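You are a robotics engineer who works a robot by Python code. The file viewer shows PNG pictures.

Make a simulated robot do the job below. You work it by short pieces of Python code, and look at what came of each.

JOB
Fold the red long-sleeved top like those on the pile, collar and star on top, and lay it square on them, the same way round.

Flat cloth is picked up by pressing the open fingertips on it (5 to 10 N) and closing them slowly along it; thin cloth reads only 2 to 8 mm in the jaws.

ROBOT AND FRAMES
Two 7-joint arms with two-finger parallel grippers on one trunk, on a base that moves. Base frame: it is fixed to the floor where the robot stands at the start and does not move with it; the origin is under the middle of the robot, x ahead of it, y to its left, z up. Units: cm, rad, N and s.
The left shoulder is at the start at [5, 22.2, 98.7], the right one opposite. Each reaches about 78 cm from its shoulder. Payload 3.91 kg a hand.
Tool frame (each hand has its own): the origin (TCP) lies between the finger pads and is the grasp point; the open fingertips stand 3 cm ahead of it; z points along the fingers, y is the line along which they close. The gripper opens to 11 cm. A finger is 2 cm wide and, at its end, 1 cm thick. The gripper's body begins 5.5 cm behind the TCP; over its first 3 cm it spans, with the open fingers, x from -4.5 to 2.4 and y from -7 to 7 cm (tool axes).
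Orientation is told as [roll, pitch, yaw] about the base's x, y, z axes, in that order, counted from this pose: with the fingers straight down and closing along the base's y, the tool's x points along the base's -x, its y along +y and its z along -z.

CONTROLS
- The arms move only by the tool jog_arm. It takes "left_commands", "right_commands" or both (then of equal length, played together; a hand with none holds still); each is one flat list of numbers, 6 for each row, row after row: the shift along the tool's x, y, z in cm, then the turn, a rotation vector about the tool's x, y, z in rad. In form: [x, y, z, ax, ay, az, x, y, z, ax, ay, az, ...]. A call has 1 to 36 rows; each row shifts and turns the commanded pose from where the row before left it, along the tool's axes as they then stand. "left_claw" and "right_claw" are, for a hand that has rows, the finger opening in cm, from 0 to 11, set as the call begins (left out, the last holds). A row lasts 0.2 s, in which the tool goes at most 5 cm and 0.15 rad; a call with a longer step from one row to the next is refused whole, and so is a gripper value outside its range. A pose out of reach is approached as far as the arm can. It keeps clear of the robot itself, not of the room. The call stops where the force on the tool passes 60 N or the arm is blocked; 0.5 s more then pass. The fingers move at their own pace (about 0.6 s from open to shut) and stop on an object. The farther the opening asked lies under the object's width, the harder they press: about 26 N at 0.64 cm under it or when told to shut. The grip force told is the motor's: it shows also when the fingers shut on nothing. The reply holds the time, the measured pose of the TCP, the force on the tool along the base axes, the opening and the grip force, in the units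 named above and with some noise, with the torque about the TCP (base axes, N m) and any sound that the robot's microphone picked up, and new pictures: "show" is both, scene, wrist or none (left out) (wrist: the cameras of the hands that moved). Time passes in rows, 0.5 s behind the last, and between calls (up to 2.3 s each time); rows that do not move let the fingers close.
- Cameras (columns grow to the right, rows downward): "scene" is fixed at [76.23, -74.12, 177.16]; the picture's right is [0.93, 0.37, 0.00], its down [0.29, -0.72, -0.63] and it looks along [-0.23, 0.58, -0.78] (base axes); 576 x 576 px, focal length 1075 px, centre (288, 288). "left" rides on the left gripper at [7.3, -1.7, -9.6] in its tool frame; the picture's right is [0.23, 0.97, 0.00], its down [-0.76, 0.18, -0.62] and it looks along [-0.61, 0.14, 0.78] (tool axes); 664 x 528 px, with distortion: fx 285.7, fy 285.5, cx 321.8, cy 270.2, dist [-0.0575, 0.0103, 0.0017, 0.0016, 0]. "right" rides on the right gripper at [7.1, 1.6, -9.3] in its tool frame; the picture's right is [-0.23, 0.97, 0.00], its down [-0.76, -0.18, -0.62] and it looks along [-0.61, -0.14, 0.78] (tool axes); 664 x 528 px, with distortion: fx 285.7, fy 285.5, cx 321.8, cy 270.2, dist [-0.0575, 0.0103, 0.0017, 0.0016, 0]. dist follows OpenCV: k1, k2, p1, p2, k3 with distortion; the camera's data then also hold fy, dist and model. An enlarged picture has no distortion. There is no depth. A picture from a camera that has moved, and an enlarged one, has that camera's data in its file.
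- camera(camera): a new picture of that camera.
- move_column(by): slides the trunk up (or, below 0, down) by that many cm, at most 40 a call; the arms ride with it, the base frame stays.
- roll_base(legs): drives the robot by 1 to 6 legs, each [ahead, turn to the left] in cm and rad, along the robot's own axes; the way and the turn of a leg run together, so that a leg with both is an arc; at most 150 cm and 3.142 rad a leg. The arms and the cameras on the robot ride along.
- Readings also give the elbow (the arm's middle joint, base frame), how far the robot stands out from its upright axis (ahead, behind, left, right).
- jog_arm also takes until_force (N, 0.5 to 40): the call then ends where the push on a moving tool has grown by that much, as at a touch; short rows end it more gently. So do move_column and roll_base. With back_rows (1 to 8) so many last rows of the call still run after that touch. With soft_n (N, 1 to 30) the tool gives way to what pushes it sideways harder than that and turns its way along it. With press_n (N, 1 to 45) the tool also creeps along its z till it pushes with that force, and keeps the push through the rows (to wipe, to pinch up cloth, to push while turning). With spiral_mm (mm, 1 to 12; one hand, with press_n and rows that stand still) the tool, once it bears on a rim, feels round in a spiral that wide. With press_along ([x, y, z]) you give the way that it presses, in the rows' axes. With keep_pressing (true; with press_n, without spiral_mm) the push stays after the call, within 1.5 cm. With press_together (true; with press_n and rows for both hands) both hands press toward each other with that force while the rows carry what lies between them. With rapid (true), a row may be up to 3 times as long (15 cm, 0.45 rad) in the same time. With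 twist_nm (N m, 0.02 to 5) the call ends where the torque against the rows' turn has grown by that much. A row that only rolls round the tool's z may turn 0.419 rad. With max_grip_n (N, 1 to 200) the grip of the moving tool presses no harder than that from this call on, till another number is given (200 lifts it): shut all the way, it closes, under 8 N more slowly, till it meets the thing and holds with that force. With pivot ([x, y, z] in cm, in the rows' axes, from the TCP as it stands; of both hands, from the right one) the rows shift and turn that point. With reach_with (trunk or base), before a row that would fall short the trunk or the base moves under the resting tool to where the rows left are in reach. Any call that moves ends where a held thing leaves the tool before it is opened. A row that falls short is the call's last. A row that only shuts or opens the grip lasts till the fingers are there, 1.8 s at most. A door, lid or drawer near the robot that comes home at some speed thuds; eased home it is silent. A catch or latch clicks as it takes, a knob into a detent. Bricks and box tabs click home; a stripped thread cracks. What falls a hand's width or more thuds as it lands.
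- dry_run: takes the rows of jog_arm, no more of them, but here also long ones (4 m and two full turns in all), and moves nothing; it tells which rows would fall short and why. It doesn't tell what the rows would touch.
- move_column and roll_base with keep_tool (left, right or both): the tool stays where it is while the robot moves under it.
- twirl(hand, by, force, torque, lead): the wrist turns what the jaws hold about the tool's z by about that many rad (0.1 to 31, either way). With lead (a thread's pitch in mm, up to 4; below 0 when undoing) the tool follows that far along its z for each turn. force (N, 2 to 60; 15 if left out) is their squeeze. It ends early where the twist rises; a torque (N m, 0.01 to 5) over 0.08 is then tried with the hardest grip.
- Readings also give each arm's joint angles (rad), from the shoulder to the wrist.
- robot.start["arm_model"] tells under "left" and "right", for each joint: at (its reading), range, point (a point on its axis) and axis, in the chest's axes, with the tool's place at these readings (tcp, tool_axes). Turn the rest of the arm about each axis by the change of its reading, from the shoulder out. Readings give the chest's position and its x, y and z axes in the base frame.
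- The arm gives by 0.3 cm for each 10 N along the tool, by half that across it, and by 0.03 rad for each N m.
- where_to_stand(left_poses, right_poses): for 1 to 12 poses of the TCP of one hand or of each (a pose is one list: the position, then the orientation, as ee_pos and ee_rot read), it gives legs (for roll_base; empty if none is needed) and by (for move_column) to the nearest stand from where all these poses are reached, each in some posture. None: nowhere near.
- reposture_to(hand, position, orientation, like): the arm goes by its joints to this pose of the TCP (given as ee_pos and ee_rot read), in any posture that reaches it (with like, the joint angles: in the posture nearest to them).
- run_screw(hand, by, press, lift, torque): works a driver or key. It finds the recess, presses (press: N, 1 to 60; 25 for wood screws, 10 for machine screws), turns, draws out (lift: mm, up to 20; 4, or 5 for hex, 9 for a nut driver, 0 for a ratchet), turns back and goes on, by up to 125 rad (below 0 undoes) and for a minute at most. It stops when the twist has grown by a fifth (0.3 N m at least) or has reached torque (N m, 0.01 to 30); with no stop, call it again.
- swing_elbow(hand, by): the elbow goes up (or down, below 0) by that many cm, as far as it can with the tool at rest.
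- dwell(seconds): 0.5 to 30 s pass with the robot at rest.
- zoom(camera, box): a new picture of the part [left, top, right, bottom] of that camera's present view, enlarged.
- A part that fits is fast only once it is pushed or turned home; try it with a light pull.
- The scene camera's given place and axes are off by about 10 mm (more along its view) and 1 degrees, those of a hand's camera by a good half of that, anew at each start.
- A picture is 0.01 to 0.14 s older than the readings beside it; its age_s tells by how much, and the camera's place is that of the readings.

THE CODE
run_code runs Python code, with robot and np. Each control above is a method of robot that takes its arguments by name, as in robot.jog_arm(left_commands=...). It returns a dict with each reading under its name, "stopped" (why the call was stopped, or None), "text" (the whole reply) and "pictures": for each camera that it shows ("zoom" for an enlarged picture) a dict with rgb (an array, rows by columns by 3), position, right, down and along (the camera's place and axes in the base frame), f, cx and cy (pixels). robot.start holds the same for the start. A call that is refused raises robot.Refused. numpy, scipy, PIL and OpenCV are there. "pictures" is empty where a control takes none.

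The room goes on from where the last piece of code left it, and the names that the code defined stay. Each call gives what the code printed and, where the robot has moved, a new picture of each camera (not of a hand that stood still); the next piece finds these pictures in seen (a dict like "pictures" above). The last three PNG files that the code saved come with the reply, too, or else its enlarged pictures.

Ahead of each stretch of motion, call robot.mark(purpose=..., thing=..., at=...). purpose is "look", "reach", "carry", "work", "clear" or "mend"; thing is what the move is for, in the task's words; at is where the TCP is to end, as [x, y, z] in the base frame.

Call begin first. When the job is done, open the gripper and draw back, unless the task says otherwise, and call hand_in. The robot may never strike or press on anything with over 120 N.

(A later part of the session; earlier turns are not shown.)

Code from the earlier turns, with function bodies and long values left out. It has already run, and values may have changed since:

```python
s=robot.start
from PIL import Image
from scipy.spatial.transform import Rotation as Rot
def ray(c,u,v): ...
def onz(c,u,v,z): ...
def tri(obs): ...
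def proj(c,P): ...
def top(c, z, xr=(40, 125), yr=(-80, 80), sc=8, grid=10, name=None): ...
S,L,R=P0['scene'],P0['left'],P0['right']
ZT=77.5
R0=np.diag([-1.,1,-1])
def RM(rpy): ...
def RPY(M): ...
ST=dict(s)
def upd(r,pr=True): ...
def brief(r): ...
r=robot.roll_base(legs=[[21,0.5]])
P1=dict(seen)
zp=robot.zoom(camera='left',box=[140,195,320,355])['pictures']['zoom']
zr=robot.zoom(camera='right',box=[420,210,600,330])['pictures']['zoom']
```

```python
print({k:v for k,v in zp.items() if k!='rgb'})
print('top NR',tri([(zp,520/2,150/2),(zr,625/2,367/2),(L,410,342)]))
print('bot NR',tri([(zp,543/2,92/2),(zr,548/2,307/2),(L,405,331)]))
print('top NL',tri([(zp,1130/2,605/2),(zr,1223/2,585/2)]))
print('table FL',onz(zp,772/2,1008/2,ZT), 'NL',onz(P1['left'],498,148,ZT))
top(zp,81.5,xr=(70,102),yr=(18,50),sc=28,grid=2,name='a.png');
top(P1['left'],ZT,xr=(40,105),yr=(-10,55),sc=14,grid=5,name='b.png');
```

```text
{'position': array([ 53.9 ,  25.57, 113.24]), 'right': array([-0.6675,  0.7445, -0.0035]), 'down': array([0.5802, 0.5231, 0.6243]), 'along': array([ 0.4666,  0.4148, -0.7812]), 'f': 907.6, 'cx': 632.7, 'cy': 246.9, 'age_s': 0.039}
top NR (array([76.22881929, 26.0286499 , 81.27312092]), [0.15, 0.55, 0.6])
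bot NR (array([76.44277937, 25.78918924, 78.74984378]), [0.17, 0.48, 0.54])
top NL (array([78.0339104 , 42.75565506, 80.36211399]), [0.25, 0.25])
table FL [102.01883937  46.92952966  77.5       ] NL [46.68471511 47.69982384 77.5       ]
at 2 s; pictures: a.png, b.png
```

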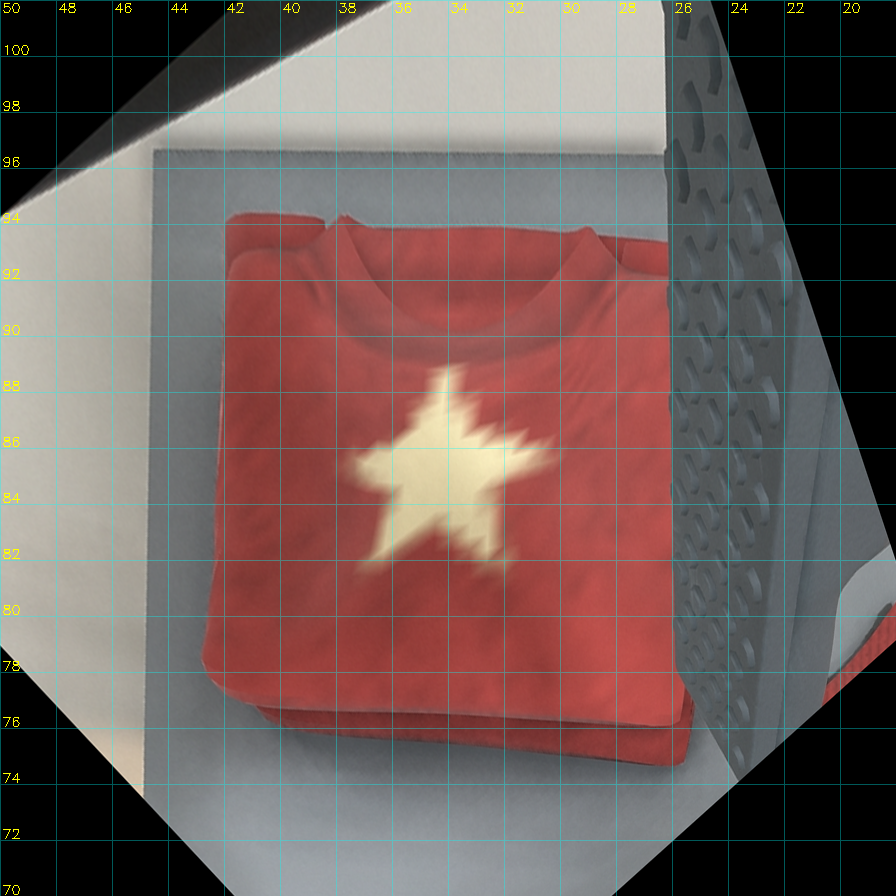

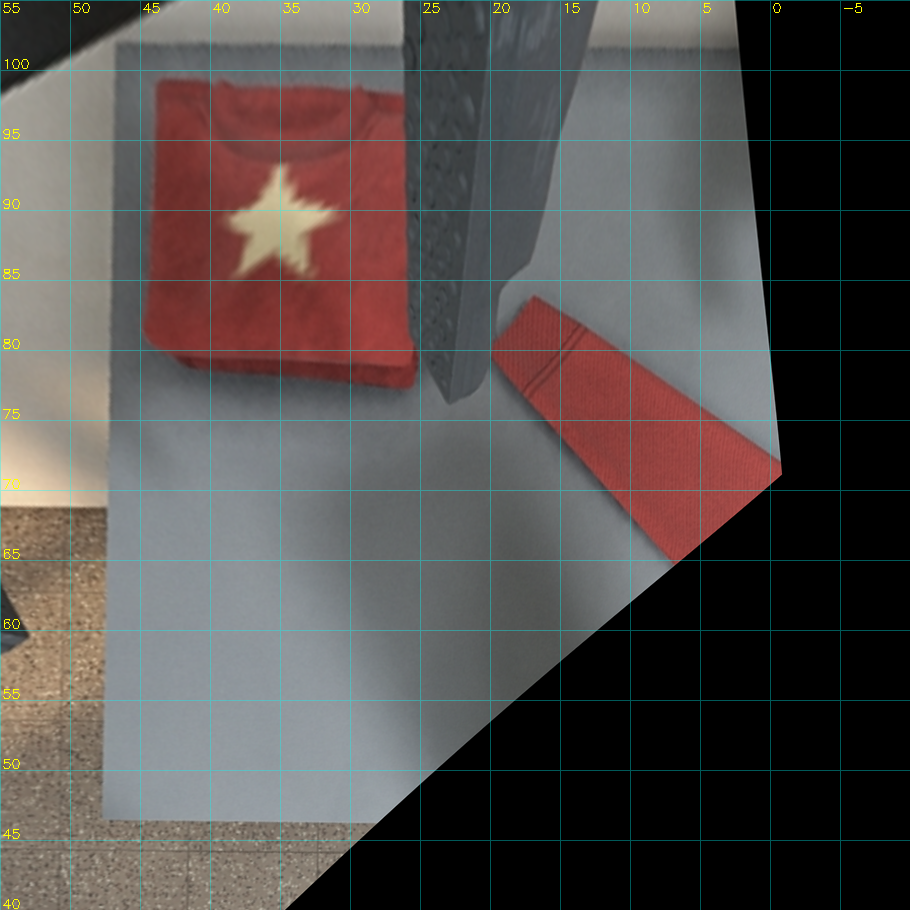

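```python
a=robot.zoom(camera='scene',box=[240,360,380,500])
b=robot.zoom(camera='left',box=[90,130,200,218])
c=robot.zoom(camera='right',box=[80,170,310,290])
```

```text
at 2 s; pictures: 014_zoom.png, 015_zoom.png, 016_zoom.png
```

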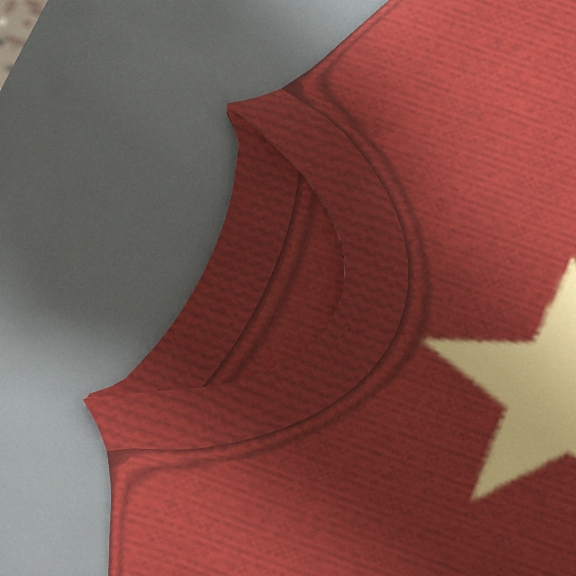

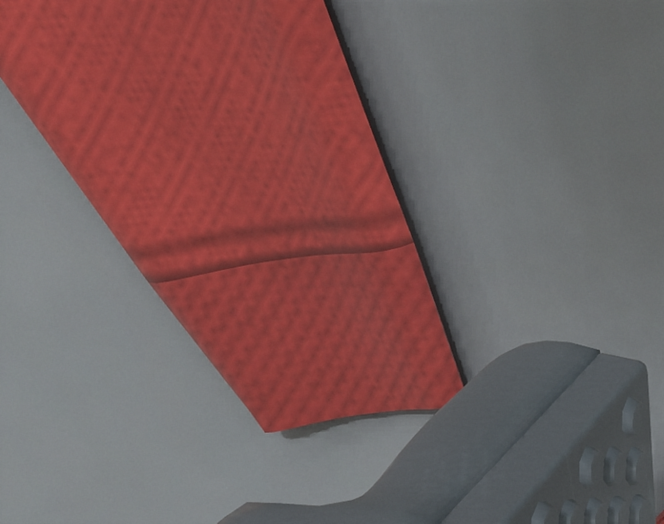

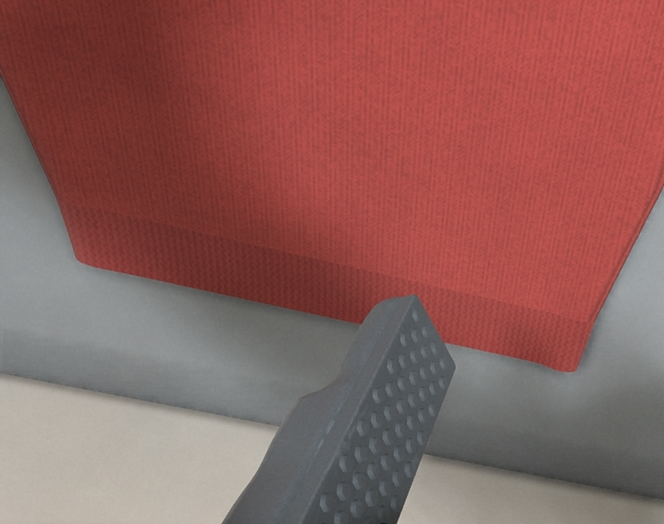

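```python
a=robot.zoom(camera='scene',box=[0,0,300,300]);b=robot.zoom(camera='scene',box=[0,200,300,500])
def torob(p,b=None):
    b=ST['robot x, y, heading'] if b is None else b
    c,sn=np.cos(b[2]),np.sin(b[2]);d=np.array(p[:2])-b[:2]
    return np.array([c*d[0]+sn*d[1],-sn*d[0]+c*d[1],p[2]]).round(1)
for nm,px in dict(pelvis_top=(95,295),pelvis_bot=(92,328),hip=(28,380),box_top=(75,105),box_bot=(80,212),knee=(240,325)).items():
    print(nm,[tuple(torob(onz(S,*px,z))) for z in (30,40,50,60,70,80,90,100)])
```

```text
pelvis_top [(np.float64(-8.4), np.float64(23.2), np.float64(30.0)), (np.float64(-7.0), np.float64(15.1), np.float64(40.0)), (np.float64(-5.7), np.float64(6.9), np.float64(50.0)), (np.float64(-4.4), np.float64(-1.2), np.float64(60.0)), (np.float64(-3.1), np.float64(-9.3), np.float64(70.0)), (np.float64(-1.7), np.float64(-17.4), np.float64(80.0)), (np.float64(-0.4), np.float64(-25.5), np.float64(90.0)), (np.float64(0.9), np.float64(-33.7), np.float64(100.0))]
pelvis_bot [(np.float64(-8.9), np.float64(16.0), np.float64(30.0)), (np.float64(-7.6), np.float64(8.4), np.float64(40.0)), (np.float64(-6.2), np.float64(0.8), np.float64(50.0)), (np.float64(-4.8), np.float64(-6.9), np.float64(60.0)), (np.float64(-3.5), np.float64(-14.5), np.float64(70.0)), (np.float64(-2.1), np.float64(-22.1), np.float64(80.0)), (np.float64(-0.8), np.float64(-29.8), np.float64(90.0)), (np.float64(0.6), np.float64(-37.4), np.float64(100.0))]
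hip [(np.float64(-19.4), np.float64(6.6), np.float64(30.0)), (np.float64(-17.4), np.float64(-0.4), np.float64(40.0)), (np.float64(-15.3), np.float64(-7.4), np.float64(50.0)), (np.float64(-13.2), np.float64(-14.4), np.float64(60.0)), (np.float64(-11.1), np.float64(-21.4), np.float64(70.0)), (np.float64(-9.1), np.float64(-28.4), np.float64(80.0)), (np.float64(-7.0), np.float64(-35.4), np.float64(90.0)), (np.float64(-4.9), np.float64(-42.4), np.float64(100.0))]
box_top [(np.float64(-12.0), np.float64(73.2), np.float64(30.0)), (np.float64(-10.4), np.float64(61.7), np.float64(40.0)), (np.float64(-8.8), np.float64(50.1), np.float64(50.0)), (np.float64(-7.3), np.float64(38.6), np.float64(60.0)), (np.float64(-5.7), np.float64(27.1), np.float64(70.0)), (np.float64(-4.1), np.float64(15.6), np.float64(80.0)), (np.float64(-2.6), np.float64(4.1), np.float64(90.0)), (np.float64(-1.0), np.float64(-7.5), np.float64(100.0))]
box_bot [(np.float64(-11.0), np.float64(43.3), np.float64(30.0)), (np.float64(-9.5), np.float64(33.8), np.float64(40.0)), (np.float64(-8.0), np.float64(24.3), np.float64(50.0)), (np.float64(-6.5), np.float64(14.8), np.float64(60.0)), (np.float64(-5.0), np.float64(5.4), np.float64(70.0)), (np.float64(-3.5), np.float64(-4.1), np.float64(80.0)), (np.float64(-2.0), np.float64(-13.6), np.float64(90.0)), (np.float64(-0.5), np.float64(-23.1), np.float64(100.0))]
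knee [(np.float64(16.2), np.float64(13.6), np.float64(30.0)), (np.float64(15.8), np.float64(6.2), np.float64(40.0)), (np.float64(15.5), np.float64(-1.3), np.float64(50.0)), (np.float64(15.1), np.float64(-8.8), np.float64(60.0)), (np.float64(14.8), np.float64(-16.3), np.float64(70.0)), (np.float64(14.4), np.float64(-23.7), np.float64(80.0)), (np.float64(14.1), np.float64(-31.2), np.float64(90.0)), (np.float64(13.8), np.float64(-38.7), np.float64(100.0))]
at 2 s; pictures: 017_zoom.png, 018_zoom.png
```

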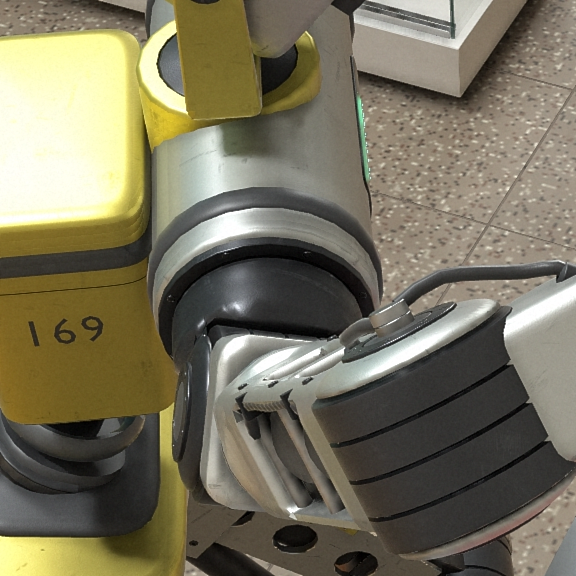

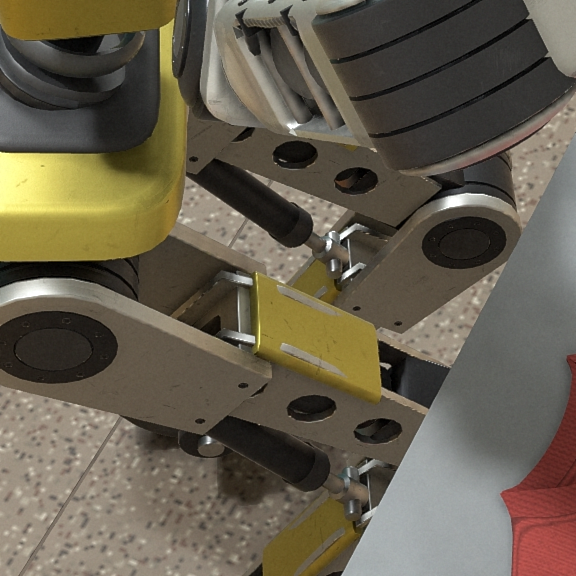

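```python
from scipy.optimize import least_squares
from scipy.interpolate import CubicSpline, PchipInterpolator
AM=s['arm_model']
def rotm(a,t):
    a=np.asarray(a,float);a=a/np.linalg.norm(a)
    K=np.array([[0,-a[2],a[1]],[a[2],0,-a[0]],[-a[1],a[0],0]])
    return np.eye(3)+np.sin(t)*K+(1-np.cos(t))*K@K
def fk(h,q):
    m=AM[h];Rm=np.eye(3);t=np.zeros(3);pts=[]
    for i in range(7):
        p=np.array(m['point'][i]);pts.append(Rm@p+t)
        Ri=rotm(m['axis'][i],q[i]-m['at'][i])
        t=Rm@(p-Ri@p)+t;Rm=Rm@Ri
    return Rm@np.array(m['tcp'])+t,Rm@np.array(m['tool_axes']).T,np.array(pts)
def chest(stand):
    return np.array([stand[0],stand[1],stand[3]]),rotm([0,0,1],stand[2])
def ik(h,p,M,stand,q0,wreg=0.3):
    c,Rc=chest(stand);pc=Rc.T@(np.array(p)-c);Mc=Rc.T@M
    rg=np.array(AM[h]['range']);lo=rg[:,0]+0.04;hi=rg[:,1]-0.04
    q0=np.clip(q0,lo+1e-4,hi-1e-4)
    def f(q):
        a,B,_=fk(h,q)
        return np.r_[a-pc,30*Rot.from_matrix(B@Mc.T).as_rotvec(),wreg*(q-q0)]
    r=least_squares(f,q0,bounds=(lo,hi),max_nfev=60)
    a,B,pts=fk(h,r.x)
    return r.x,np.linalg.norm(r.fun[:6]),pts@Rc.T+c
def segd(a,b,c,d):
    t=np.linspace(0,1,15)[:,None];A=a+(b-a)*t;B=c+(d-c)*t
    return np.min(np.linalg.norm(A[:,None]-B[None],axis=2))
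def evalseq(seq,stand,ql=None,qr=None):
    q={'left':np.array(ST['left_joint angles']) if ql is None else ql,'right':np.array(ST['right_joint angles']) if qr is None else qr}
    for nm,lp,rp in seq:
        out=nm+': ';segs={}
        for h,ps in(('left',lp),('right',rp)):
            q[h],e,pts=ik(h,ps[:3],RM(ps[3:]),stand,q[h])
            segs[h]=[(pts[1],pts[3]),(pts[3],pts[5]),(pts[5],np.array(ps[:3],float))]
            out+=f"{h[0]} e{e:.1f} q{np.round(q[h],1)} el{np.round(pts[3])} | "
        out+=f"d{min(segd(*a,*b) for a in segs['left'] for b in segs['right']):.0f}"
        print(out)
    return q
np.set_printoptions(suppress=True,linewidth=200)
seq=[('pre',[84,-6,95,0,0,0],[58,-9,95,0,0,0]),('pick',[89,-8.7,80.3,0,0,0],[57.5,-8.7,80.3,0,0,0]),
('mid',[88,3,104,0,0,0],[56.5,3,104,0,0,0]),('top',[88,15,127,0,0,0],[56.5,15,127,0,0,0]),
('mid2',[88,3,104,0,0,0],[56.5,3,104,0,0,0]),('end',[88,-20,81,0,-0.3,0],[56.5,-20,81,0,0,0])]
for stand in [(32,11,-0.5,110),(32,11,-0.3,110),(35,8,-0.2,110)]:
    print(stand);evalseq(seq,stand)
```

```text
(32, 11, -0.5, 110)
pre: l e0.0 q[ 2.   0.3 -2.1  1.2 -1.   1.3 -1.9] el[ 74.  20. 120.] | r e4.1 q[-1.1  2.5  1.3  2.2 -1.3  1.3 -2.1] el[ 38. -36. 121.] | d26
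pick: l e0.0 q[ 1.6  0.  -2.2  0.6 -1.1  1.2 -2.1] el[ 73.  14. 109.] | r e9.2 q[-1.1  2.5  0.8  2.3 -1.6  0.8 -2.1] el[ 38. -36. 120.] | d32
mid: l e0.0 q[ 2.1  0.5 -2.1  1.3 -1.   1.5 -2. ] el[ 73.  28. 124.] | r e11.6 q[-1.   2.5  1.6  2.3 -1.   1.3 -2. ] el[ 37. -35. 123.] | d27
top: l e0.3 q[ 2.6  0.4 -2.5  0.8 -0.7  2.  -2.5] el[ 66.  29. 133.] | r e21.9 q[-0.4  2.5  1.6  2.  -0.4  1.4 -2.1] el[ 27. -29. 134.] | d14
mid2: l e0.0 q[ 2.3  0.3 -2.5  1.3 -0.7  1.3 -2.2] el[ 70.  25. 128.] | r e11.6 q[-1.   2.5  1.6  2.3 -1.   1.3 -2. ] el[ 37. -35. 123.] | d27
end: l e1.7 q[ 1.4 -0.4 -2.2  0.2 -1.3  1.2 -2. ] el[ 65.   5. 105.] | r e2.2 q[-1.1  2.5  0.7  2.1 -1.5  0.8 -2.3] el[ 38. -36. 120.] | d23
(32, 11, -0.3, 110)
pre: l e0.0 q[ 1.9 -0.1 -2.1  0.9 -1.   1.4 -2. ] el[ 69.  19. 118.] | r e0.0 q[-0.9  2.5  1.1  2.3 -1.2  1.2 -2. ] el[ 46. -33. 124.] | d24
pick: l e2.2 q[ 1.4 -0.3 -2.1  0.1 -1.1  1.3 -2.4] el[ 66.  12. 105.] | r e4.6 q[-1.1  2.5  0.7  2.3 -1.7  0.8 -1.9] el[ 48. -34. 120.] | d25
mid: l e3.8 q[ 1.8 -0.2 -2.1  0.1 -1.   1.9 -2.6] el[ 68.  15. 117.] | r e7.2 q[-1.   2.5  1.6  2.3 -1.   1.4 -1.8] el[ 46. -33. 123.] | d19
top: l e1.7 q[ 2.4  0.1 -2.5  0.5 -0.5  2.  -2.6] el[ 64.  27. 131.] | r e18.7 q[-0.4  2.5  1.6  2.  -0.5  1.4 -2. ] el[ 36. -30. 133.] | d13
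mid2: l e0.0 q[ 2.2  0.  -2.5  0.9 -0.5  1.4 -2.4] el[ 67.  23. 126.] | r e7.2 q[-1.   2.5  1.6  2.3 -1.   1.4 -1.8] el[ 46. -33. 123.] | d27
end: l e6.1 q[ 1.4 -0.4 -1.6  0.5 -2.   1.2 -2. ] el[ 65.  11. 104.] | r e0.0 q[-1.1  2.3  0.6  2.2 -1.7  0.9 -2.2] el[ 42. -38. 118.] | d23
(35, 8, -0.2, 110)
pre: l e0.0 q[ 1.9 -0.1 -2.1  1.  -1.   1.4 -2. ] el[ 71.  19. 119.] | r e0.0 q[-0.8  2.5  1.   2.5 -1.2  1.1 -1.8] el[ 51. -34. 127.] | d25
pick: l e0.6 q[ 1.4 -0.4 -1.8  0.3 -1.4  1.4 -2.3] el[ 68.  11. 105.] | r e4.2 q[-1.1  2.5  0.7  2.5 -1.8  0.9 -1.6] el[ 55. -35. 120.] | d25
mid: l e0.0 q[ 1.9  0.2 -1.7  1.1 -1.3  1.7 -2.1] el[ 73.  27. 119.] | r e7.2 q[-0.9  2.5  1.6  2.4 -0.9  1.3 -1.6] el[ 52. -34. 125.] | d27
top: l e0.9 q[ 2.5  0.1 -2.5  0.6 -0.5  2.  -2.7] el[ 64.  26. 132.] | r e18.5 q[-0.4  2.5  1.6  2.  -0.4  1.4 -1.8] el[ 42. -32. 134.] | d12
mid2: l e0.0 q[ 2.3 -0.  -2.5  1.1 -0.5  1.3 -2.4] el[ 67.  22. 128.] | r e7.2 q[-0.9  2.5  1.6  2.4 -0.9  1.3 -1.6] el[ 52. -34. 125.] | d27
end: l e5.2 q[ 1.3 -0.4 -1.6  0.6 -2.   1.2 -1.9] el[ 68.  11. 104.] | r e0.0 q[-1.1  2.2  0.6  2.4 -1.9  1.  -1.9] el[ 47. -42. 116.] | d24
at 2 s; pictures: none, as the robot has not moved
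```

```python
qr1=np.array([2.2,0.6,-2.1,1.8,-0.9,1.5,-2.2])
for stand in [(32,11,-0.5,110),(33,9,-0.35,110),(35,6,-0.2,110)]:
    print(stand);evalseq(seq,stand,qr=qr1)
```

```text
(32, 11, -0.5, 110)
pre: l e0.0 q[ 2.   0.3 -2.1  1.2 -1.   1.3 -1.9] el[ 74.  20. 120.] | r e0.0 q[ 2.1  0.4 -2.   2.1 -1.2  1.2 -2.1] el[ 42. -31. 125.] | d25
pick: l e0.0 q[ 1.6  0.  -2.2  0.6 -1.1  1.2 -2.1] el[ 73.  14. 109.] | r e0.0 q[ 1.8  0.3 -2.2  2.1 -1.6  1.  -1.9] el[ 48. -30. 116.] | d26
mid: l e0.0 q[ 2.1  0.5 -2.1  1.3 -1.   1.5 -2. ] el[ 73.  28. 124.] | r e0.0 q[ 2.2  0.1 -1.6  2.  -1.   1.4 -1.9] el[ 46. -24. 127.] | d25
top: l e0.3 q[ 2.6  0.4 -2.5  0.8 -0.7  2.  -2.5] el[ 66.  29. 133.] | r e0.0 q[ 2.6 -0.3 -1.3  0.9 -0.7  2.  -2. ] el[ 44.  -8. 134.] | d14
mid2: l e0.0 q[ 2.3  0.3 -2.5  1.3 -0.7  1.3 -2.2] el[ 70.  25. 128.] | r e0.0 q[ 2.2  0.1 -1.6  1.9 -1.   1.4 -1.9] el[ 46. -24. 127.] | d24
end: l e1.7 q[ 1.4 -0.4 -2.2  0.2 -1.3  1.2 -2. ] el[ 65.   5. 105.] | r e0.0 q[ 1.8  0.7 -2.2  2.1 -1.6  1.  -2.3] el[ 39. -37. 115.] | d21
(33, 9, -0.35, 110)
pre: l e0.0 q[ 1.9  0.1 -2.1  1.1 -1.   1.3 -1.9] el[ 72.  20. 120.] | r e0.0 q[ 2.2  0.5 -2.   2.3 -1.2  1.2 -1.9] el[ 47. -33. 125.] | d25
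pick: l e0.0 q[ 1.5 -0.2 -2.2  0.4 -1.1  1.3 -2.3] el[ 70.  12. 107.] | r e0.0 q[ 1.8  0.4 -2.2  2.2 -1.7  1.  -1.7] el[ 53. -32. 116.] | d24
mid: l e0.0 q[ 2.1  0.3 -2.1  1.2 -1.   1.5 -2.1] el[ 72.  27. 124.] | r e0.0 q[ 2.2  0.2 -1.6  2.1 -1.   1.4 -1.7] el[ 52. -25. 127.] | d25
top: l e0.6 q[ 2.5  0.2 -2.5  0.7 -0.6  2.  -2.6] el[ 65.  27. 133.] | r e0.0 q[ 2.6 -0.3 -1.3  1.  -0.7  2.  -1.9] el[ 47. -10. 134.] | d13
mid2: l e0.0 q[ 2.3  0.2 -2.5  1.2 -0.6  1.3 -2.3] el[ 68.  23. 128.] | r e0.0 q[ 2.2  0.2 -1.6  2.1 -1.   1.4 -1.7] el[ 52. -25. 127.] | d22
end: l e3.0 q[ 1.4 -0.4 -1.6  0.4 -1.9  1.2 -2. ] el[ 66.   7. 104.] | r e0.0 q[ 1.8  0.9 -2.2  2.2 -1.8  1.1 -2.1] el[ 42. -41. 113.] | d22
(35, 6, -0.2, 110)
pre: l e0.0 q[ 1.9 -0.  -2.1  1.1 -1.   1.3 -2. ] el[ 71.  19. 120.] | r e0.0 q[ 2.3  0.6 -2.   2.4 -1.2  1.1 -1.7] el[ 53. -35. 126.] | d25
pick: l e0.0 q[ 1.5 -0.3 -2.1  0.4 -1.1  1.3 -2.3] el[ 70.  11. 107.] | r e0.0 q[ 1.8  0.4 -2.3  2.4 -1.9  1.  -1.4] el[ 60. -33. 115.] | d23
mid: l e0.0 q[ 2.1  0.2 -2.   1.1 -1.   1.5 -2.2] el[ 71.  26. 124.] | r e0.0 q[ 2.2  0.2 -1.5  2.1 -1.   1.4 -1.4] el[ 59. -26. 127.] | d24
top: l e0.7 q[ 2.5  0.1 -2.5  0.6 -0.5  2.  -2.7] el[ 64.  25. 132.] | r e0.0 q[ 2.5 -0.3 -1.2  1.1 -0.7  2.  -1.7] el[ 53. -11. 134.] | d11
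mid2: l e0.0 q[ 2.3  0.  -2.5  1.1 -0.5  1.3 -2.4] el[ 67.  22. 129.] | r e0.0 q[ 2.1  0.2 -1.5  2.1 -1.   1.4 -1.4] el[ 59. -26. 126.] | d21
end: l e3.7 q[ 1.3 -0.4 -1.6  0.6 -2.   1.3 -1.9] el[ 68.   9. 104.] | r e0.0 q[ 1.7  1.  -2.2  2.5 -1.9  1.2 -1.9] el[ 46. -44. 111.] | d23
at 2 s; pictures: none, as the robot has not moved
```

```python
for z in (60,70,80,90): print(onz(R,45,46,z).round(1))
seq=[('pick',[89,-8.7,80.3,0,0,0],[57.5,-8.7,80.3,0,0,0]),
('mid',[88,5,104,0,0,0.1],[56.8,1,104,0.2,0,0.1]),('top',[86.5,21,127,0,-0.3,0.35],[57,10,127,0.6,0,0.35]),
('mid2',[87,6,106,0,-0.1,0],[55.5,6,106,0.5,0,0]),('end',[87,-20,81,0,-0.3,0],[55.5,-20,81,0.5,0,0])]
for stand in [(33,10,-0.5,104),(33,10,-0.5,108),(34,9,-0.45,106)]:
    print(stand);q=evalseq(seq,stand,qr=qr1)
seq2=[('half',[88,-5,82,0,0,0],[88,-18,82,0,0,0])]
print('half');evalseq(seq2,(34,9,-0.3,106),qr=qr1)
seq3=[('pile',[90,41,86,0,-0.3,0.3],[90,27,86,0,-0.3,0.3])]
print('pile');evalseq(seq3,(34,9,0.4,106),qr=qr1);
```

```text
[ 20.5 -69.9  60. ]
[ 22.7 -62.2  70. ]
[ 24.8 -54.5  80. ]
[ 26.9 -46.7  90. ]
(33, 10, -0.5, 104)
pick: l e0.0 q[ 1.7  0.1 -2.2  0.9 -1.1  1.3 -2. ] el[ 75.  15. 107.] | r e0.0 q[ 1.9  0.3 -2.1  2.2 -1.5  1.1 -1.9] el[ 47. -32. 113.] | d28
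mid: l e0.0 q[ 2.3  0.6 -2.1  1.3 -1.   1.6 -2. ] el[ 73.  30. 120.] | r e0.0 q[ 2.2  0.3 -1.5  1.9 -0.8  1.4 -2.1] el[ 45. -29. 121.] | d27
top: l e0.0 q[ 2.8  0.5 -2.4  1.  -1.   2.  -2.2] el[ 63.  34. 129.] | r e0.0 q[ 2.3 -0.1 -1.1  1.  -0.5  1.8 -2.3] el[ 47. -18. 125.] | d23
mid2: l e0.0 q[ 2.5  0.5 -2.3  1.4 -0.9  1.5 -2.1] el[ 70.  31. 124.] | r e0.0 q[ 2.2  0.3 -1.4  2.  -0.8  1.1 -1.9] el[ 44. -30. 120.] | d22
end: l e0.0 q[ 1.7 -0.3 -2.4  0.5 -1.   1.2 -1.9] el[ 68.   5. 105.] | r e0.0 q[ 1.7  1.  -1.9  2.  -1.2  1.1 -2.8] el[ 30. -41. 105.] | d27
(33, 10, -0.5, 108)
pick: l e0.0 q[ 1.6  0.1 -2.2  0.8 -1.1  1.2 -2. ] el[ 75.  15. 109.] | r e0.0 q[ 1.8  0.3 -2.1  2.1 -1.6  1.  -1.9] el[ 48. -32. 114.] | d28
mid: l e0.0 q[ 2.2  0.6 -2.1  1.4 -1.   1.5 -1.9] el[ 74.  30. 123.] | r e0.0 q[ 2.1  0.3 -1.5  2.  -0.9  1.4 -2. ] el[ 46. -29. 123.] | d28
top: l e0.0 q[ 2.8  0.7 -2.2  1.2 -1.1  2.  -2. ] el[ 65.  38. 130.] | r e0.0 q[ 2.2 -0.  -1.1  1.2 -0.6  1.7 -2.3] el[ 48. -21. 127.] | d24
mid2: l e0.0 q[ 2.3  0.6 -2.2  1.5 -1.1  1.5 -2. ] el[ 72.  32. 125.] | r e0.0 q[ 2.   0.3 -1.4  2.1 -0.9  1.1 -1.9] el[ 46. -30. 121.] | d22
end: l e0.1 q[ 1.5 -0.3 -2.3  0.4 -1.2  1.2 -1.9] el[ 67.   4. 106.] | r e0.0 q[ 1.5  1.  -1.9  2.  -1.2  1.1 -2.8] el[ 31. -41. 107.] | d27
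(34, 9, -0.45, 106)
pick: l e0.0 q[ 1.7  0.1 -2.2  0.9 -1.1  1.2 -2. ] el[ 75.  15. 108.] | r e0.0 q[ 1.9  0.3 -2.1  2.2 -1.6  1.1 -1.8] el[ 50. -33. 114.] | d28
mid: l e0.0 q[ 2.2  0.5 -2.1  1.3 -1.   1.6 -1.9] el[ 73.  30. 122.] | r e0.0 q[ 2.1  0.3 -1.5  2.  -0.9  1.4 -2. ] el[ 48. -30. 122.] | d27
top: l e0.0 q[ 2.8  0.6 -2.3  1.1 -1.1  2.  -2.1] el[ 64.  36. 129.] | r e0.0 q[ 2.3 -0.  -1.1  1.2 -0.5  1.7 -2.2] el[ 50. -21. 126.] | d23
mid2: l e0.0 q[ 2.4  0.5 -2.2  1.5 -1.   1.5 -2. ] el[ 71.  31. 124.] | r e0.0 q[ 2.1  0.3 -1.4  2.1 -0.9  1.1 -1.8] el[ 48. -31. 121.] | d22
end: l e0.0 q[ 1.6 -0.3 -2.3  0.5 -1.2  1.2 -1.9] el[ 68.   5. 106.] | r e0.0 q[ 1.6  1.1 -1.9  2.1 -1.3  1.1 -2.7] el[ 31. -43. 106.] | d27
half
half: l e0.0 q[ 1.7 -0.  -2.1  0.9 -1.1  1.2 -2.1] el[ 73.  18. 109.] | r e0.0 q[ 1.7  0.1 -2.1  0.7 -1.1  1.3 -2.9] el[ 60. -23. 108.] | d13
pile
pile: l e0.0 q[ 1.8  0.1 -2.1  0.8 -1.2  1.1 -2.6] el[ 57.  44. 110.] | r e0.0 q[ 1.9  0.1 -2.2  1.2 -1.3  1.  -2.1] el[ 74.   0. 114.] | d14
at 2 s; pictures: none, as the robot has not moved
```

```python
robot.mark(purpose='reach',thing='red long-sleeved top',at=[76,-8,110])
r=robot.roll_base(legs=[[9,0],[5.6,-0.97]]);upd(r)
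if not r['stopped']:
    r=robot.move_column(by=7);upd(r)
```

```text
STOPPED stopped in leg 2: the robot was blocked (the scanner: something stands in the base's way); the commanded pose is now the measured one
left [ 78.36   0.85 103.71] [-0.002  0.    -0.278] F [-1.0, -0.8, 1.0] gap 11.0 gf 0.1 q [ 2.27  0.16 -1.89  1.15 -0.87  1.71 -2.22] el [66.6, 26.7, 117.5]
right [ 61.79 -29.92 103.8 ] [ 0.     0.    -0.278] F [0.4, -0.8, -0.6] gap 11.0 gf 0.0 q [-0.29  2.36  0.6   1.66 -0.81  1.65 -2.66] el [33.5, -34.3, 119.2]
base [32.97, 10.48, -0.274] chest [32.71, 10.12, 98.73] t 9.4
at 9 s; pictures: scene, right, left
```

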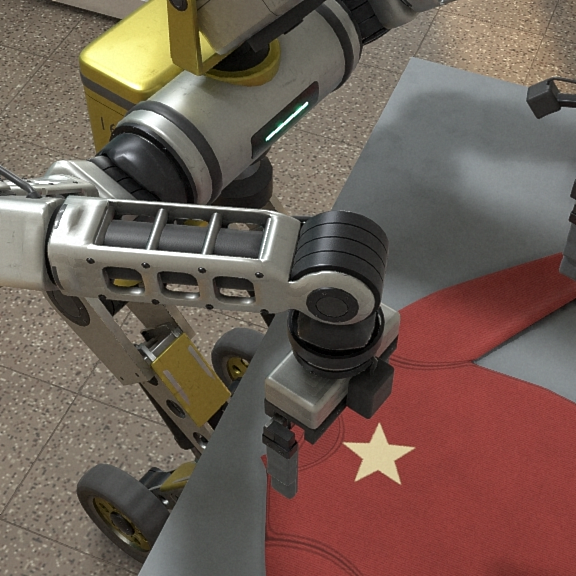

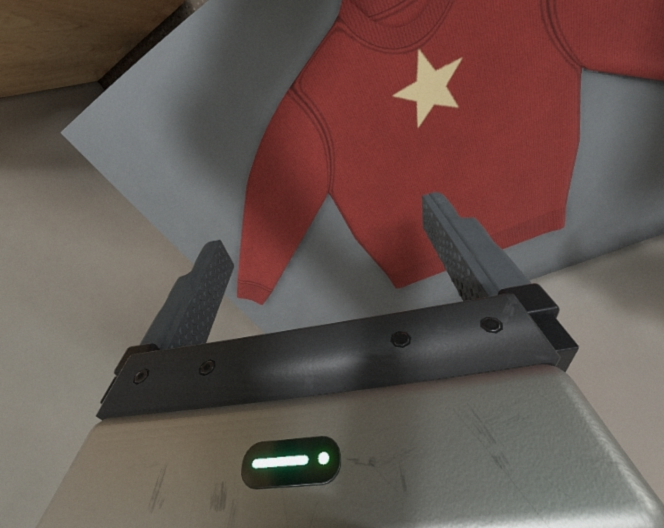

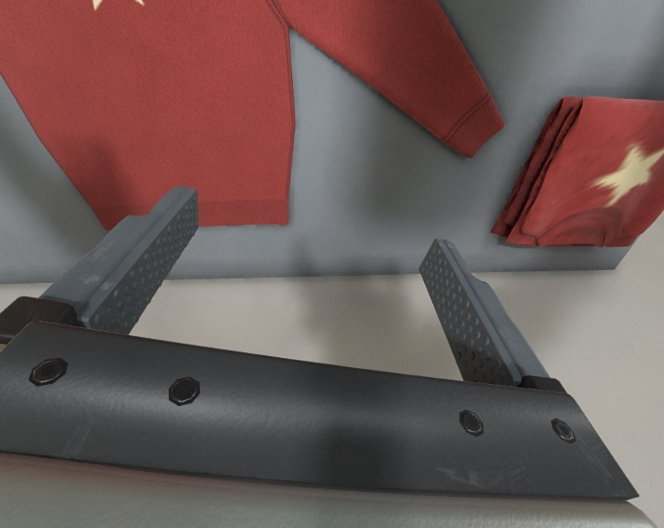

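```python
P2=dict(seen)
def big(c,name,k=2): Image.fromarray(c['rgb']).resize((c['rgb'].shape[1]*k,c['rgb'].shape[0]*k),Image.LANCZOS).save(name)
top(P2['left'],77.7,xr=(45,105),yr=(-60,50),sc=11,grid=5,name='a.png');top(P2['right'],77.7,xr=(45,105),yr=(-60,50),sc=11,grid=5,name='b.png');
zp2=robot.zoom(camera='left',box=[480,85,664,265])['pictures']['zoom'];big(zp2,'c.png')
```

```text
at 9 s; pictures: a.png, b.png, c.png
```

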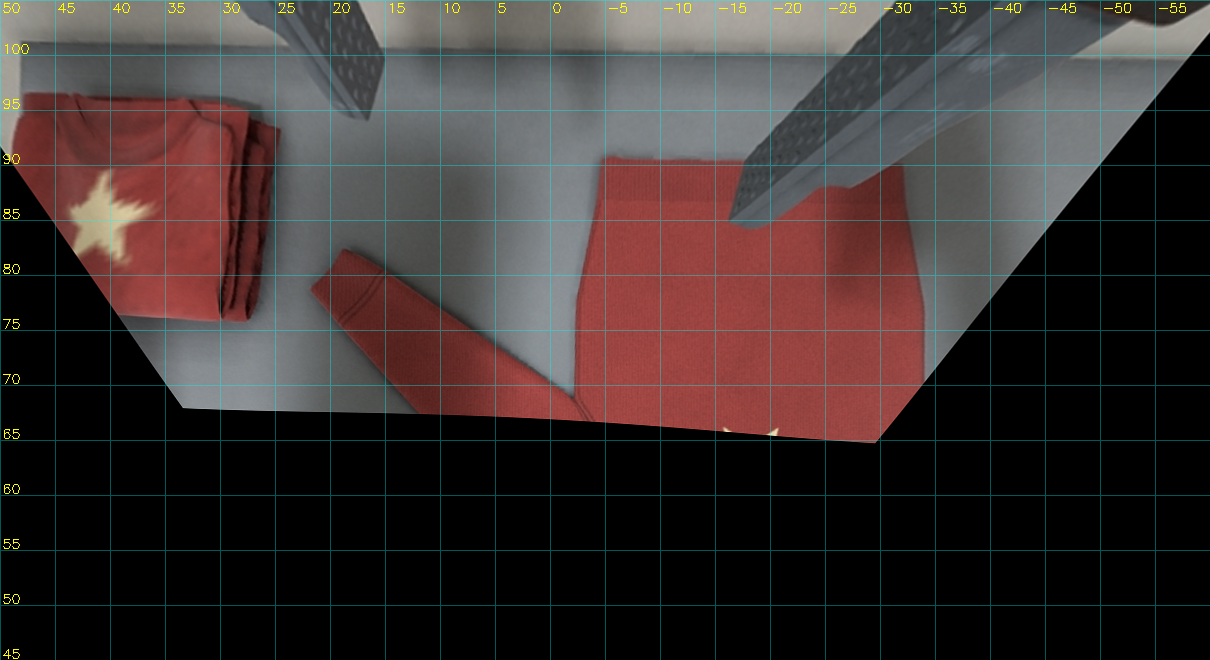

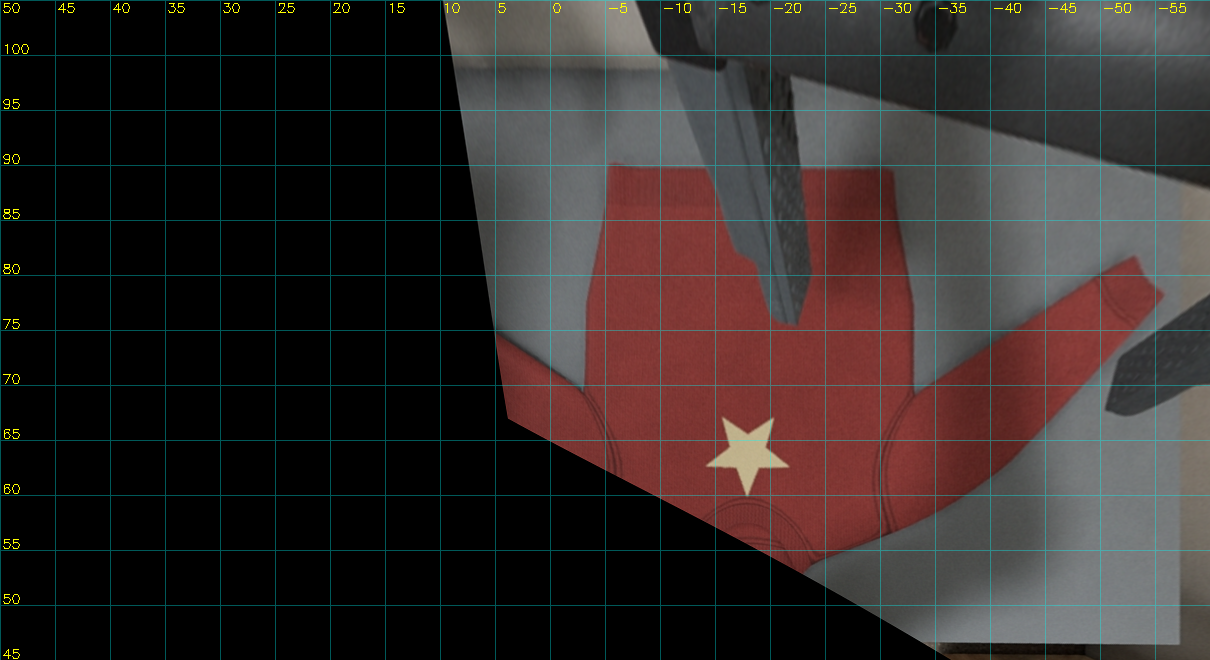

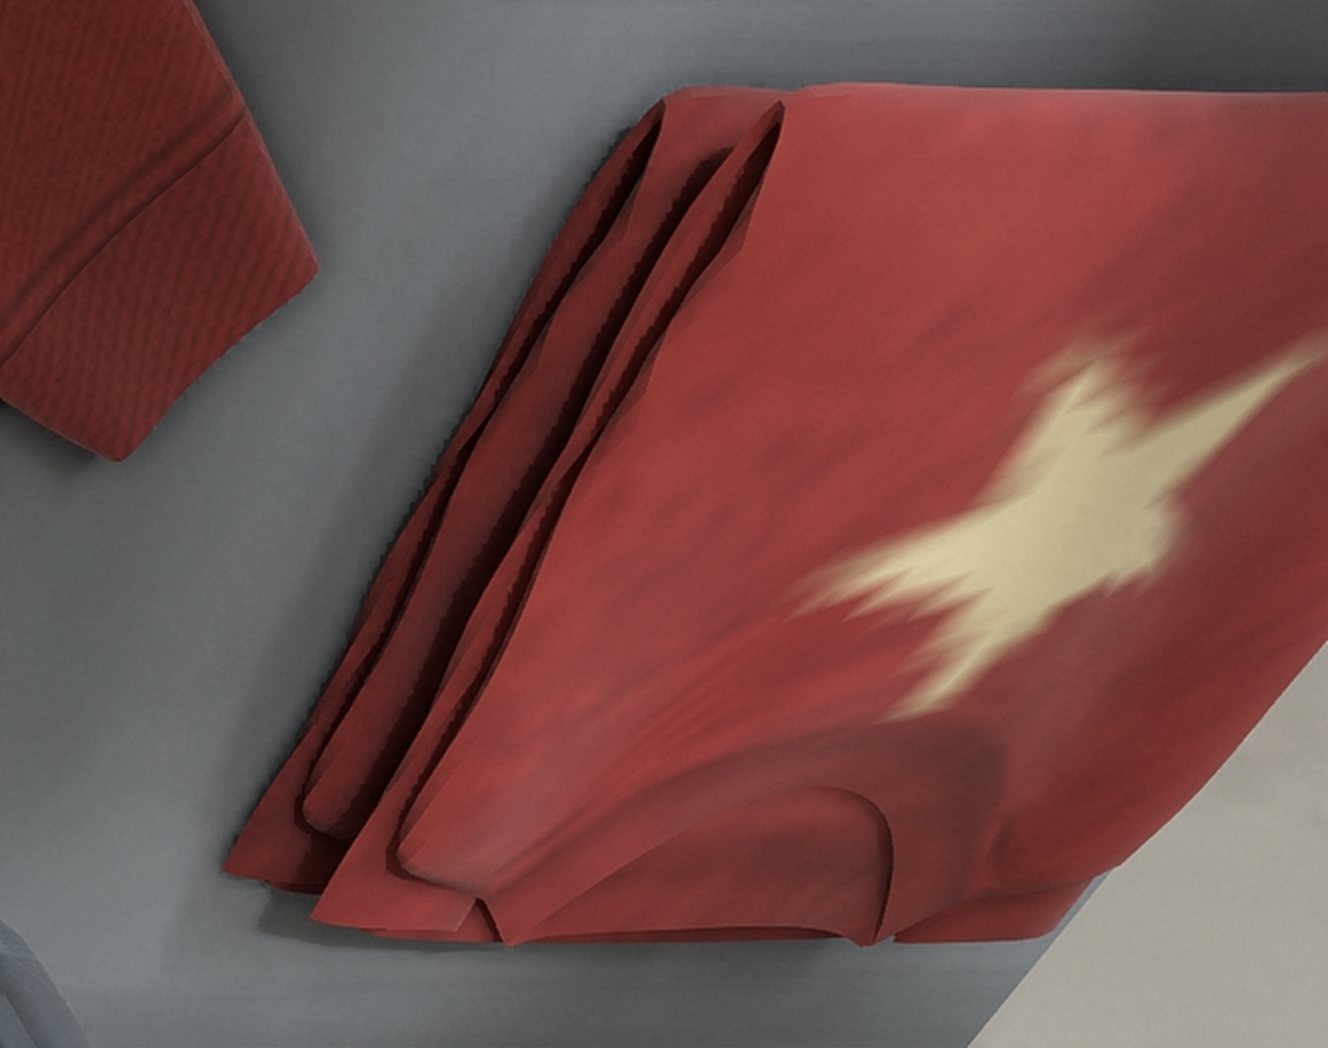

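```python
OBS=[]
def addpx(cam,c,nm,u,v): OBS.append((cam,c,nm,float(u),float(v)))
def addtop(cam,c,z,xt,yl,sc,d):
    for nm,(cc,rr) in d.items():
        u,v=proj(c,[xt-rr/sc,yl-cc/sc,z]);addpx(cam,c,nm,u,v)
addtop('left',P2['left'],77.7,105,50,11,dict(hemL=(601,157),cuLa=(344,248),cuLb=(310,290),apL=(575,398),s1=(724,428),s2=(778,428)))
addtop('right',P2['right'],77.7,105,50,11,dict(hemL=(609,163),hemR=(893,170),apL=(583,392),apR=(914,397),s1=(722,417),s2=(773,417),s3=(705,466),s4=(790,467),s5=(747,497),tNR=(1179,644),cuRa=(1136,256),cuRb=(1165,294)))
addtop('right',P1['right'],77.5,105,55,10,dict(hemL=(593,140),hemR=(854,143),apL=(570,349),apR=(874,349),cuLa=(371,221),s1=(697,372),s2=(745,372),s3=(681,417),s4=(760,417)))
addtop('left',P1['left'],77.5,105,55,14,dict(cuLa=(533,296),cuLb=(491,355),tNL=(103,820),tFL=(116,43)))
for nm,(u,v) in dict(coL=(591,771),coR=(522,914),apL=(947,723),tNL=(823,114),s5=(686,885),s4=(709,962),s2=(803,969),s1=(831,895),s3=(759,845)).items(): addpx('scene',S,nm,u/2-.25,v/2-.25)
for nm,(u,v) in dict(coL=(360,294),coR=(189,257),apL=(511,548),apR=(97,470),cuLb=(747,670),cuLa=(707,689),tNL=(1258,431),s5=(290,394),s4=(237,419)).items(): addpx('left',L,nm,u/2-.25,v/2-.25)
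for nm,(u,v) in dict(coL=(946,401),coR=(806,427),apR=(697,615),cuLb=(1279,594),cuLa=(1239,624),s4=(824,537),s2=(841,573),tNR=(312,452)).items(): addpx('right',R,nm,u/2-.25,v/2-.25)
CAL={k:np.zeros(6) for k in('left','right','scene')}
def fix(c,cam,cal=None):
    e=(CAL if cal is None else cal)[cam];d=dict(c)
    A=np.array([c['right'],c['down'],c['along']],float).T
    B=A@Rot.from_rotvec(e[:3]).as_matrix()
    d['right'],d['down'],d['along']=B.T;d['position']=np.array(c['position'])+A@e[3:]
    return d
def BA(extra=None):
    names=sorted({o[2] for o in OBS})
    X0=np.array([[onz(o[1],o[3],o[4],77.6) for o in OBS if o[2]==n][0] for n in names])
    def f(x):
        cal=dict(left=x[:6],right=x[6:12],scene=x[12:18]);X=x[19:].reshape(-1,3);res=[]
        for cam,c,nm,u,v in OBS:
            a,b=proj(fix(c,cam,cal),X[names.index(nm)]);k=1.0 if cam!='scene' else 0.6
            res+=[(a-u)*k,(b-v)*k]
        res+=list(x[:3]/0.01)+list(x[3:6]/0.4)+list(x[6:9]/0.01)+list(x[9:12]/0.4)+list(x[12:15]/0.017)+list(x[15:18]/1.0)
        for n,p in zip(names,X): res.append((p[2]-x[18]-(0 if n[0]=='t' else 0.5))/(0.05 if n[0]=='t' else 0.3))
        if extra is not None: res.append((x[18]-extra)/0.05)
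        return np.array(res,float)
    r=least_squares(f,np.r_[np.zeros(18),77.1,X0.ravel()],loss='soft_l1')
    x=r.x;CAL.update(left=x[:6],right=x[6:12],scene=x[12:18])
    print('rms',np.sqrt(np.mean(r.fun[:2*len(OBS)]**2)),'table',x[18]);print({k:v.round(3) for k,v in CAL.items()})
    F=dict(zip(names,x[19:].reshape(-1,3)));print({k:v.round(1).tolist() for k,v in F.items()});return F
FT=BA()
```

```text
rms 0.48484571194547216 table 78.19332937111075
{'left': array([-0.007, -0.008,  0.001,  0.292, -0.239,  0.722]), 'right': array([-0.005, -0.005,  0.011,  0.236,  0.106, -1.907]), 'scene': array([ 0.007,  0.   ,  0.01 , -0.132, -0.2  , -0.096])}
{'apL': [69.3, -2.0, 78.6], 'apR': [68.8, -32.7, 78.6], 'coL': [52.0, -12.1, 78.6], 'coR': [51.8, -21.8, 78.6], 'cuLa': [82.3, 17.7, 79.1], 'cuLb': [78.8, 20.6, 78.9], 'cuRa': [81.3, -53.4, 78.7], 'cuRb': [77.7, -56.0, 78.7], 'hemL': [90.5, -4.5, 78.6], 'hemR': [89.7, -31.0, 78.6], 's1': [66.7, -14.9, 78.7], 's2': [66.7, -19.6, 78.7], 's3': [62.2, -13.2, 78.6], 's4': [62.1, -21.1, 78.7], 's5': [59.4, -17.1, 78.7], 'tFL': [101.0, 46.3, 78.2], 'tNL': [47.1, 47.2, 78.2], 'tNR': [45.2, -57.2, 78.2]}
at 9 s; pictures: none, as the robot has not moved
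```

```python
seq=[('pre',[86,-9,92,0,-0.15,0],[57.2,-8.4,92,0,0,0]),('pick',[88.2,-9,81,0,-0.15,0],[57.2,-8.4,81,0,0,0]),
('mid',[87,7,104,0,-0.2,0.15],[56.5,1,104,0.2,0,0.15]),('top',[84,25,128,0,-0.45,0.45],[56.5,11.5,128,0.6,0,0.45]),
('mid2',[86,13,107,0,-0.25,0.15],[55.3,9,107,0.55,0,0.15]),('mid3',[86,0,94,0,-0.25,0.0],[55,0,94,0.5,0,0.]),('end',[86,-15,82,0,-0.35,0],[55,-15,82,0.5,0,0])]
for z in [98.7,103,107]:
    stand=(32.71,10.12,-0.277,z)
    print(stand);q=evalseq(seq,stand,qr=qr1)
```

```text
(32.71, 10.12, -0.277, 98.7)
pre: l e0.0 q[ 2.  -0.2 -2.   0.6 -1.   1.5 -2.1] el[ 67.  15. 109.] | r e0.0 q[ 2.4  0.7 -1.9  2.3 -0.9  1.3 -2. ] el[ 44. -33. 116.] | d21
pick: l e0.0 q[ 1.8 -0.2 -2.1  0.6 -1.1  1.3 -2.1] el[ 68.  14. 103.] | r e0.0 q[ 2.2  0.6 -2.1  2.4 -1.3  1.1 -1.8] el[ 48. -33. 113.] | d22
mid: l e0.0 q[ 2.3  0.2 -2.1  1.1 -1.   1.6 -2. ] el[ 66.  29. 118.] | r e0.0 q[ 2.4  0.5 -1.6  1.9 -0.7  1.5 -2.1] el[ 46. -29. 119.] | d26
top: l e0.0 q[ 2.7  0.2 -2.5  0.5 -0.9  2.  -2.4] el[ 58.  30. 125.] | r e0.0 q[ 2.5 -0.  -1.3  0.8 -0.3  1.9 -2.3] el[ 49. -14. 123.] | d18
mid2: l e0.0 q[ 2.6  0.3 -2.4  1.3 -0.8  1.5 -2.2] el[ 61.  33. 123.] | r e0.0 q[ 2.3  0.4 -1.5  1.9 -0.5  1.2 -2. ] el[ 48. -28. 118.] | d23
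mid3: l e0.0 q[ 2.3  0.  -2.4  1.2 -0.8  1.2 -2.1] el[ 65.  23. 118.] | r e0.0 q[ 2.2  0.7 -1.7  2.3 -0.8  1.  -2. ] el[ 44. -36. 113.] | d27
end: l e0.2 q[ 1.7 -0.4 -1.8  0.5 -1.6  1.4 -1.9] el[ 66.  11. 101.] | r e0.0 q[ 2.   1.3 -2.   2.4 -1.1  1.1 -2.5] el[ 33. -42. 102.] | d26
(32.71, 10.12, -0.277, 103)
pre: l e0.0 q[ 1.9 -0.2 -2.1  0.7 -1.1  1.4 -2.1] el[ 68.  16. 112.] | r e0.0 q[ 2.3  0.6 -2.   2.3 -1.1  1.2 -2. ] el[ 45. -33. 119.] | d22
pick: l e0.0 q[ 1.7 -0.2 -2.2  0.6 -1.1  1.3 -2.1] el[ 69.  14. 105.] | r e0.0 q[ 2.1  0.5 -2.2  2.4 -1.5  1.  -1.8] el[ 51. -33. 114.] | d22
mid: l e0.0 q[ 2.3  0.3 -2.1  1.2 -1.   1.5 -2. ] el[ 67.  30. 121.] | r e0.0 q[ 2.3  0.5 -1.6  2.1 -0.8  1.4 -2. ] el[ 48. -30. 121.] | d27
top: l e0.0 q[ 2.7  0.4 -2.2  0.9 -1.1  1.9 -2.2] el[ 59.  36. 128.] | r e0.0 q[ 2.4  0.1 -1.2  1.1 -0.4  1.8 -2.3] el[ 50. -18. 126.] | d22
mid2: l e0.0 q[ 2.4  0.5 -2.1  1.4 -1.1  1.5 -2. ] el[ 65.  36. 123.] | r e0.0 q[ 2.2  0.4 -1.5  2.  -0.7  1.1 -2. ] el[ 50. -29. 120.] | d23
mid3: l e0.0 q[ 2.1  0.1 -2.1  1.3 -1.1  1.3 -1.9] el[ 69.  26. 118.] | r e0.0 q[ 2.1  0.7 -1.8  2.4 -1.   0.9 -1.9] el[ 46. -36. 115.] | d28
end: l e0.2 q[ 1.6 -0.4 -1.8  0.5 -1.7  1.3 -1.9] el[ 66.  11. 102.] | r e0.0 q[ 1.9  1.3 -2.1  2.3 -1.3  1.  -2.5] el[ 34. -42. 105.] | d26
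(32.71, 10.12, -0.277, 107)
pre: l e0.0 q[ 1.9 -0.2 -2.1  0.8 -1.1  1.3 -2. ] el[ 69.  16. 114.] | r e0.0 q[ 2.2  0.6 -2.1  2.3 -1.2  1.2 -1.9] el[ 47. -33. 122.] | d22
pick: l e0.0 q[ 1.6 -0.3 -2.2  0.5 -1.1  1.2 -2.1] el[ 68.  13. 106.] | r e0.0 q[ 1.9  0.5 -2.2  2.3 -1.6  1.  -1.7] el[ 52. -32. 116.] | d22
mid: l e0.0 q[ 2.2  0.3 -2.1  1.3 -1.1  1.4 -1.9] el[ 68.  31. 124.] | r e0.0 q[ 2.2  0.5 -1.6  2.1 -0.9  1.3 -1.9] el[ 49. -31. 123.] | d27
top: l e0.0 q[ 2.7  0.5 -2.2  1.2 -1.2  1.9 -2. ] el[ 59.  39. 131.] | r e0.0 q[ 2.3  0.1 -1.2  1.3 -0.5  1.7 -2.2] el[ 52. -20. 128.] | d24
mid2: l e0.0 q[ 2.4  0.5 -2.1  1.5 -1.1  1.4 -1.9] el[ 66.  37. 126.] | r e0.0 q[ 2.1  0.4 -1.5  2.1 -0.8  1.1 -1.9] el[ 51. -29. 122.] | d24
mid3: l e0.0 q[ 2.1  0.1 -2.2  1.3 -1.2  1.2 -1.8] el[ 70.  25. 120.] | r e0.0 q[ 2.   0.7 -1.8  2.4 -1.2  0.9 -1.8] el[ 47. -36. 116.] | d28
end: l e0.4 q[ 1.5 -0.4 -1.7  0.5 -1.9  1.3 -1.9] el[ 66.  11. 104.] | r e0.0 q[ 1.7  1.3 -2.1  2.3 -1.4  0.9 -2.5] el[ 34. -42. 108.] | d26
at 9 s; pictures: none, as the robot has not moved
```

```python
def stand_now():
    c=ST['chest position'];ax=ST['chest axes'][0]
    return (c[0],c[1],np.arctan2(ax[1],ax[0]),c[2])
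stand=stand_now()
qt,e,_=ik('right',[57.2,-10,96],RM([0,0,0]),stand,np.array([2.4,0.7,-1.9,2.3,-0.9,1.3,-2.0]))
q0=np.array(ST['right_joint angles']);c,Rc=chest(stand)
for t in np.linspace(0,1,7):
    a,B,pts=fk('right',q0+(qt-q0)*t);print((Rc@a+c).round(1),(Rc@pts[3]+c).round(1),RPY(Rc@B).round(2))
print(qt.round(2))
```

```text
[ 61.8 -29.9 103.8] [ 33.5 -34.3 119.2] [ 0.    0.   -0.28]
[ 55.1 -36.5 102.9] [ 23.9 -37.3 113.7] [ 0.24 -0.06 -0.58]
[ 54.  -35.8  98.6] [ 21.3 -39.9 105.2] [ 0.53  0.01 -0.65]
[ 57.4 -29.1  96.5] [ 26.  -41.9  99. ] [ 0.71  0.05 -0.49]
[ 59.9 -19.3  97.3] [ 34.2 -42.3  99.4] [ 0.69  0.04 -0.22]
[ 59.  -11.4  97.4] [ 40.7 -39.9 106.4] [ 0.43  0.02 -0.02]
[ 57.2 -10.   96. ] [ 41.5 -34.2 116.8] [ 0. -0. -0.]
[ 2.46  0.71 -1.89  2.18 -0.87  1.47 -2.09]
at 9 s; pictures: none, as the robot has not moved
```

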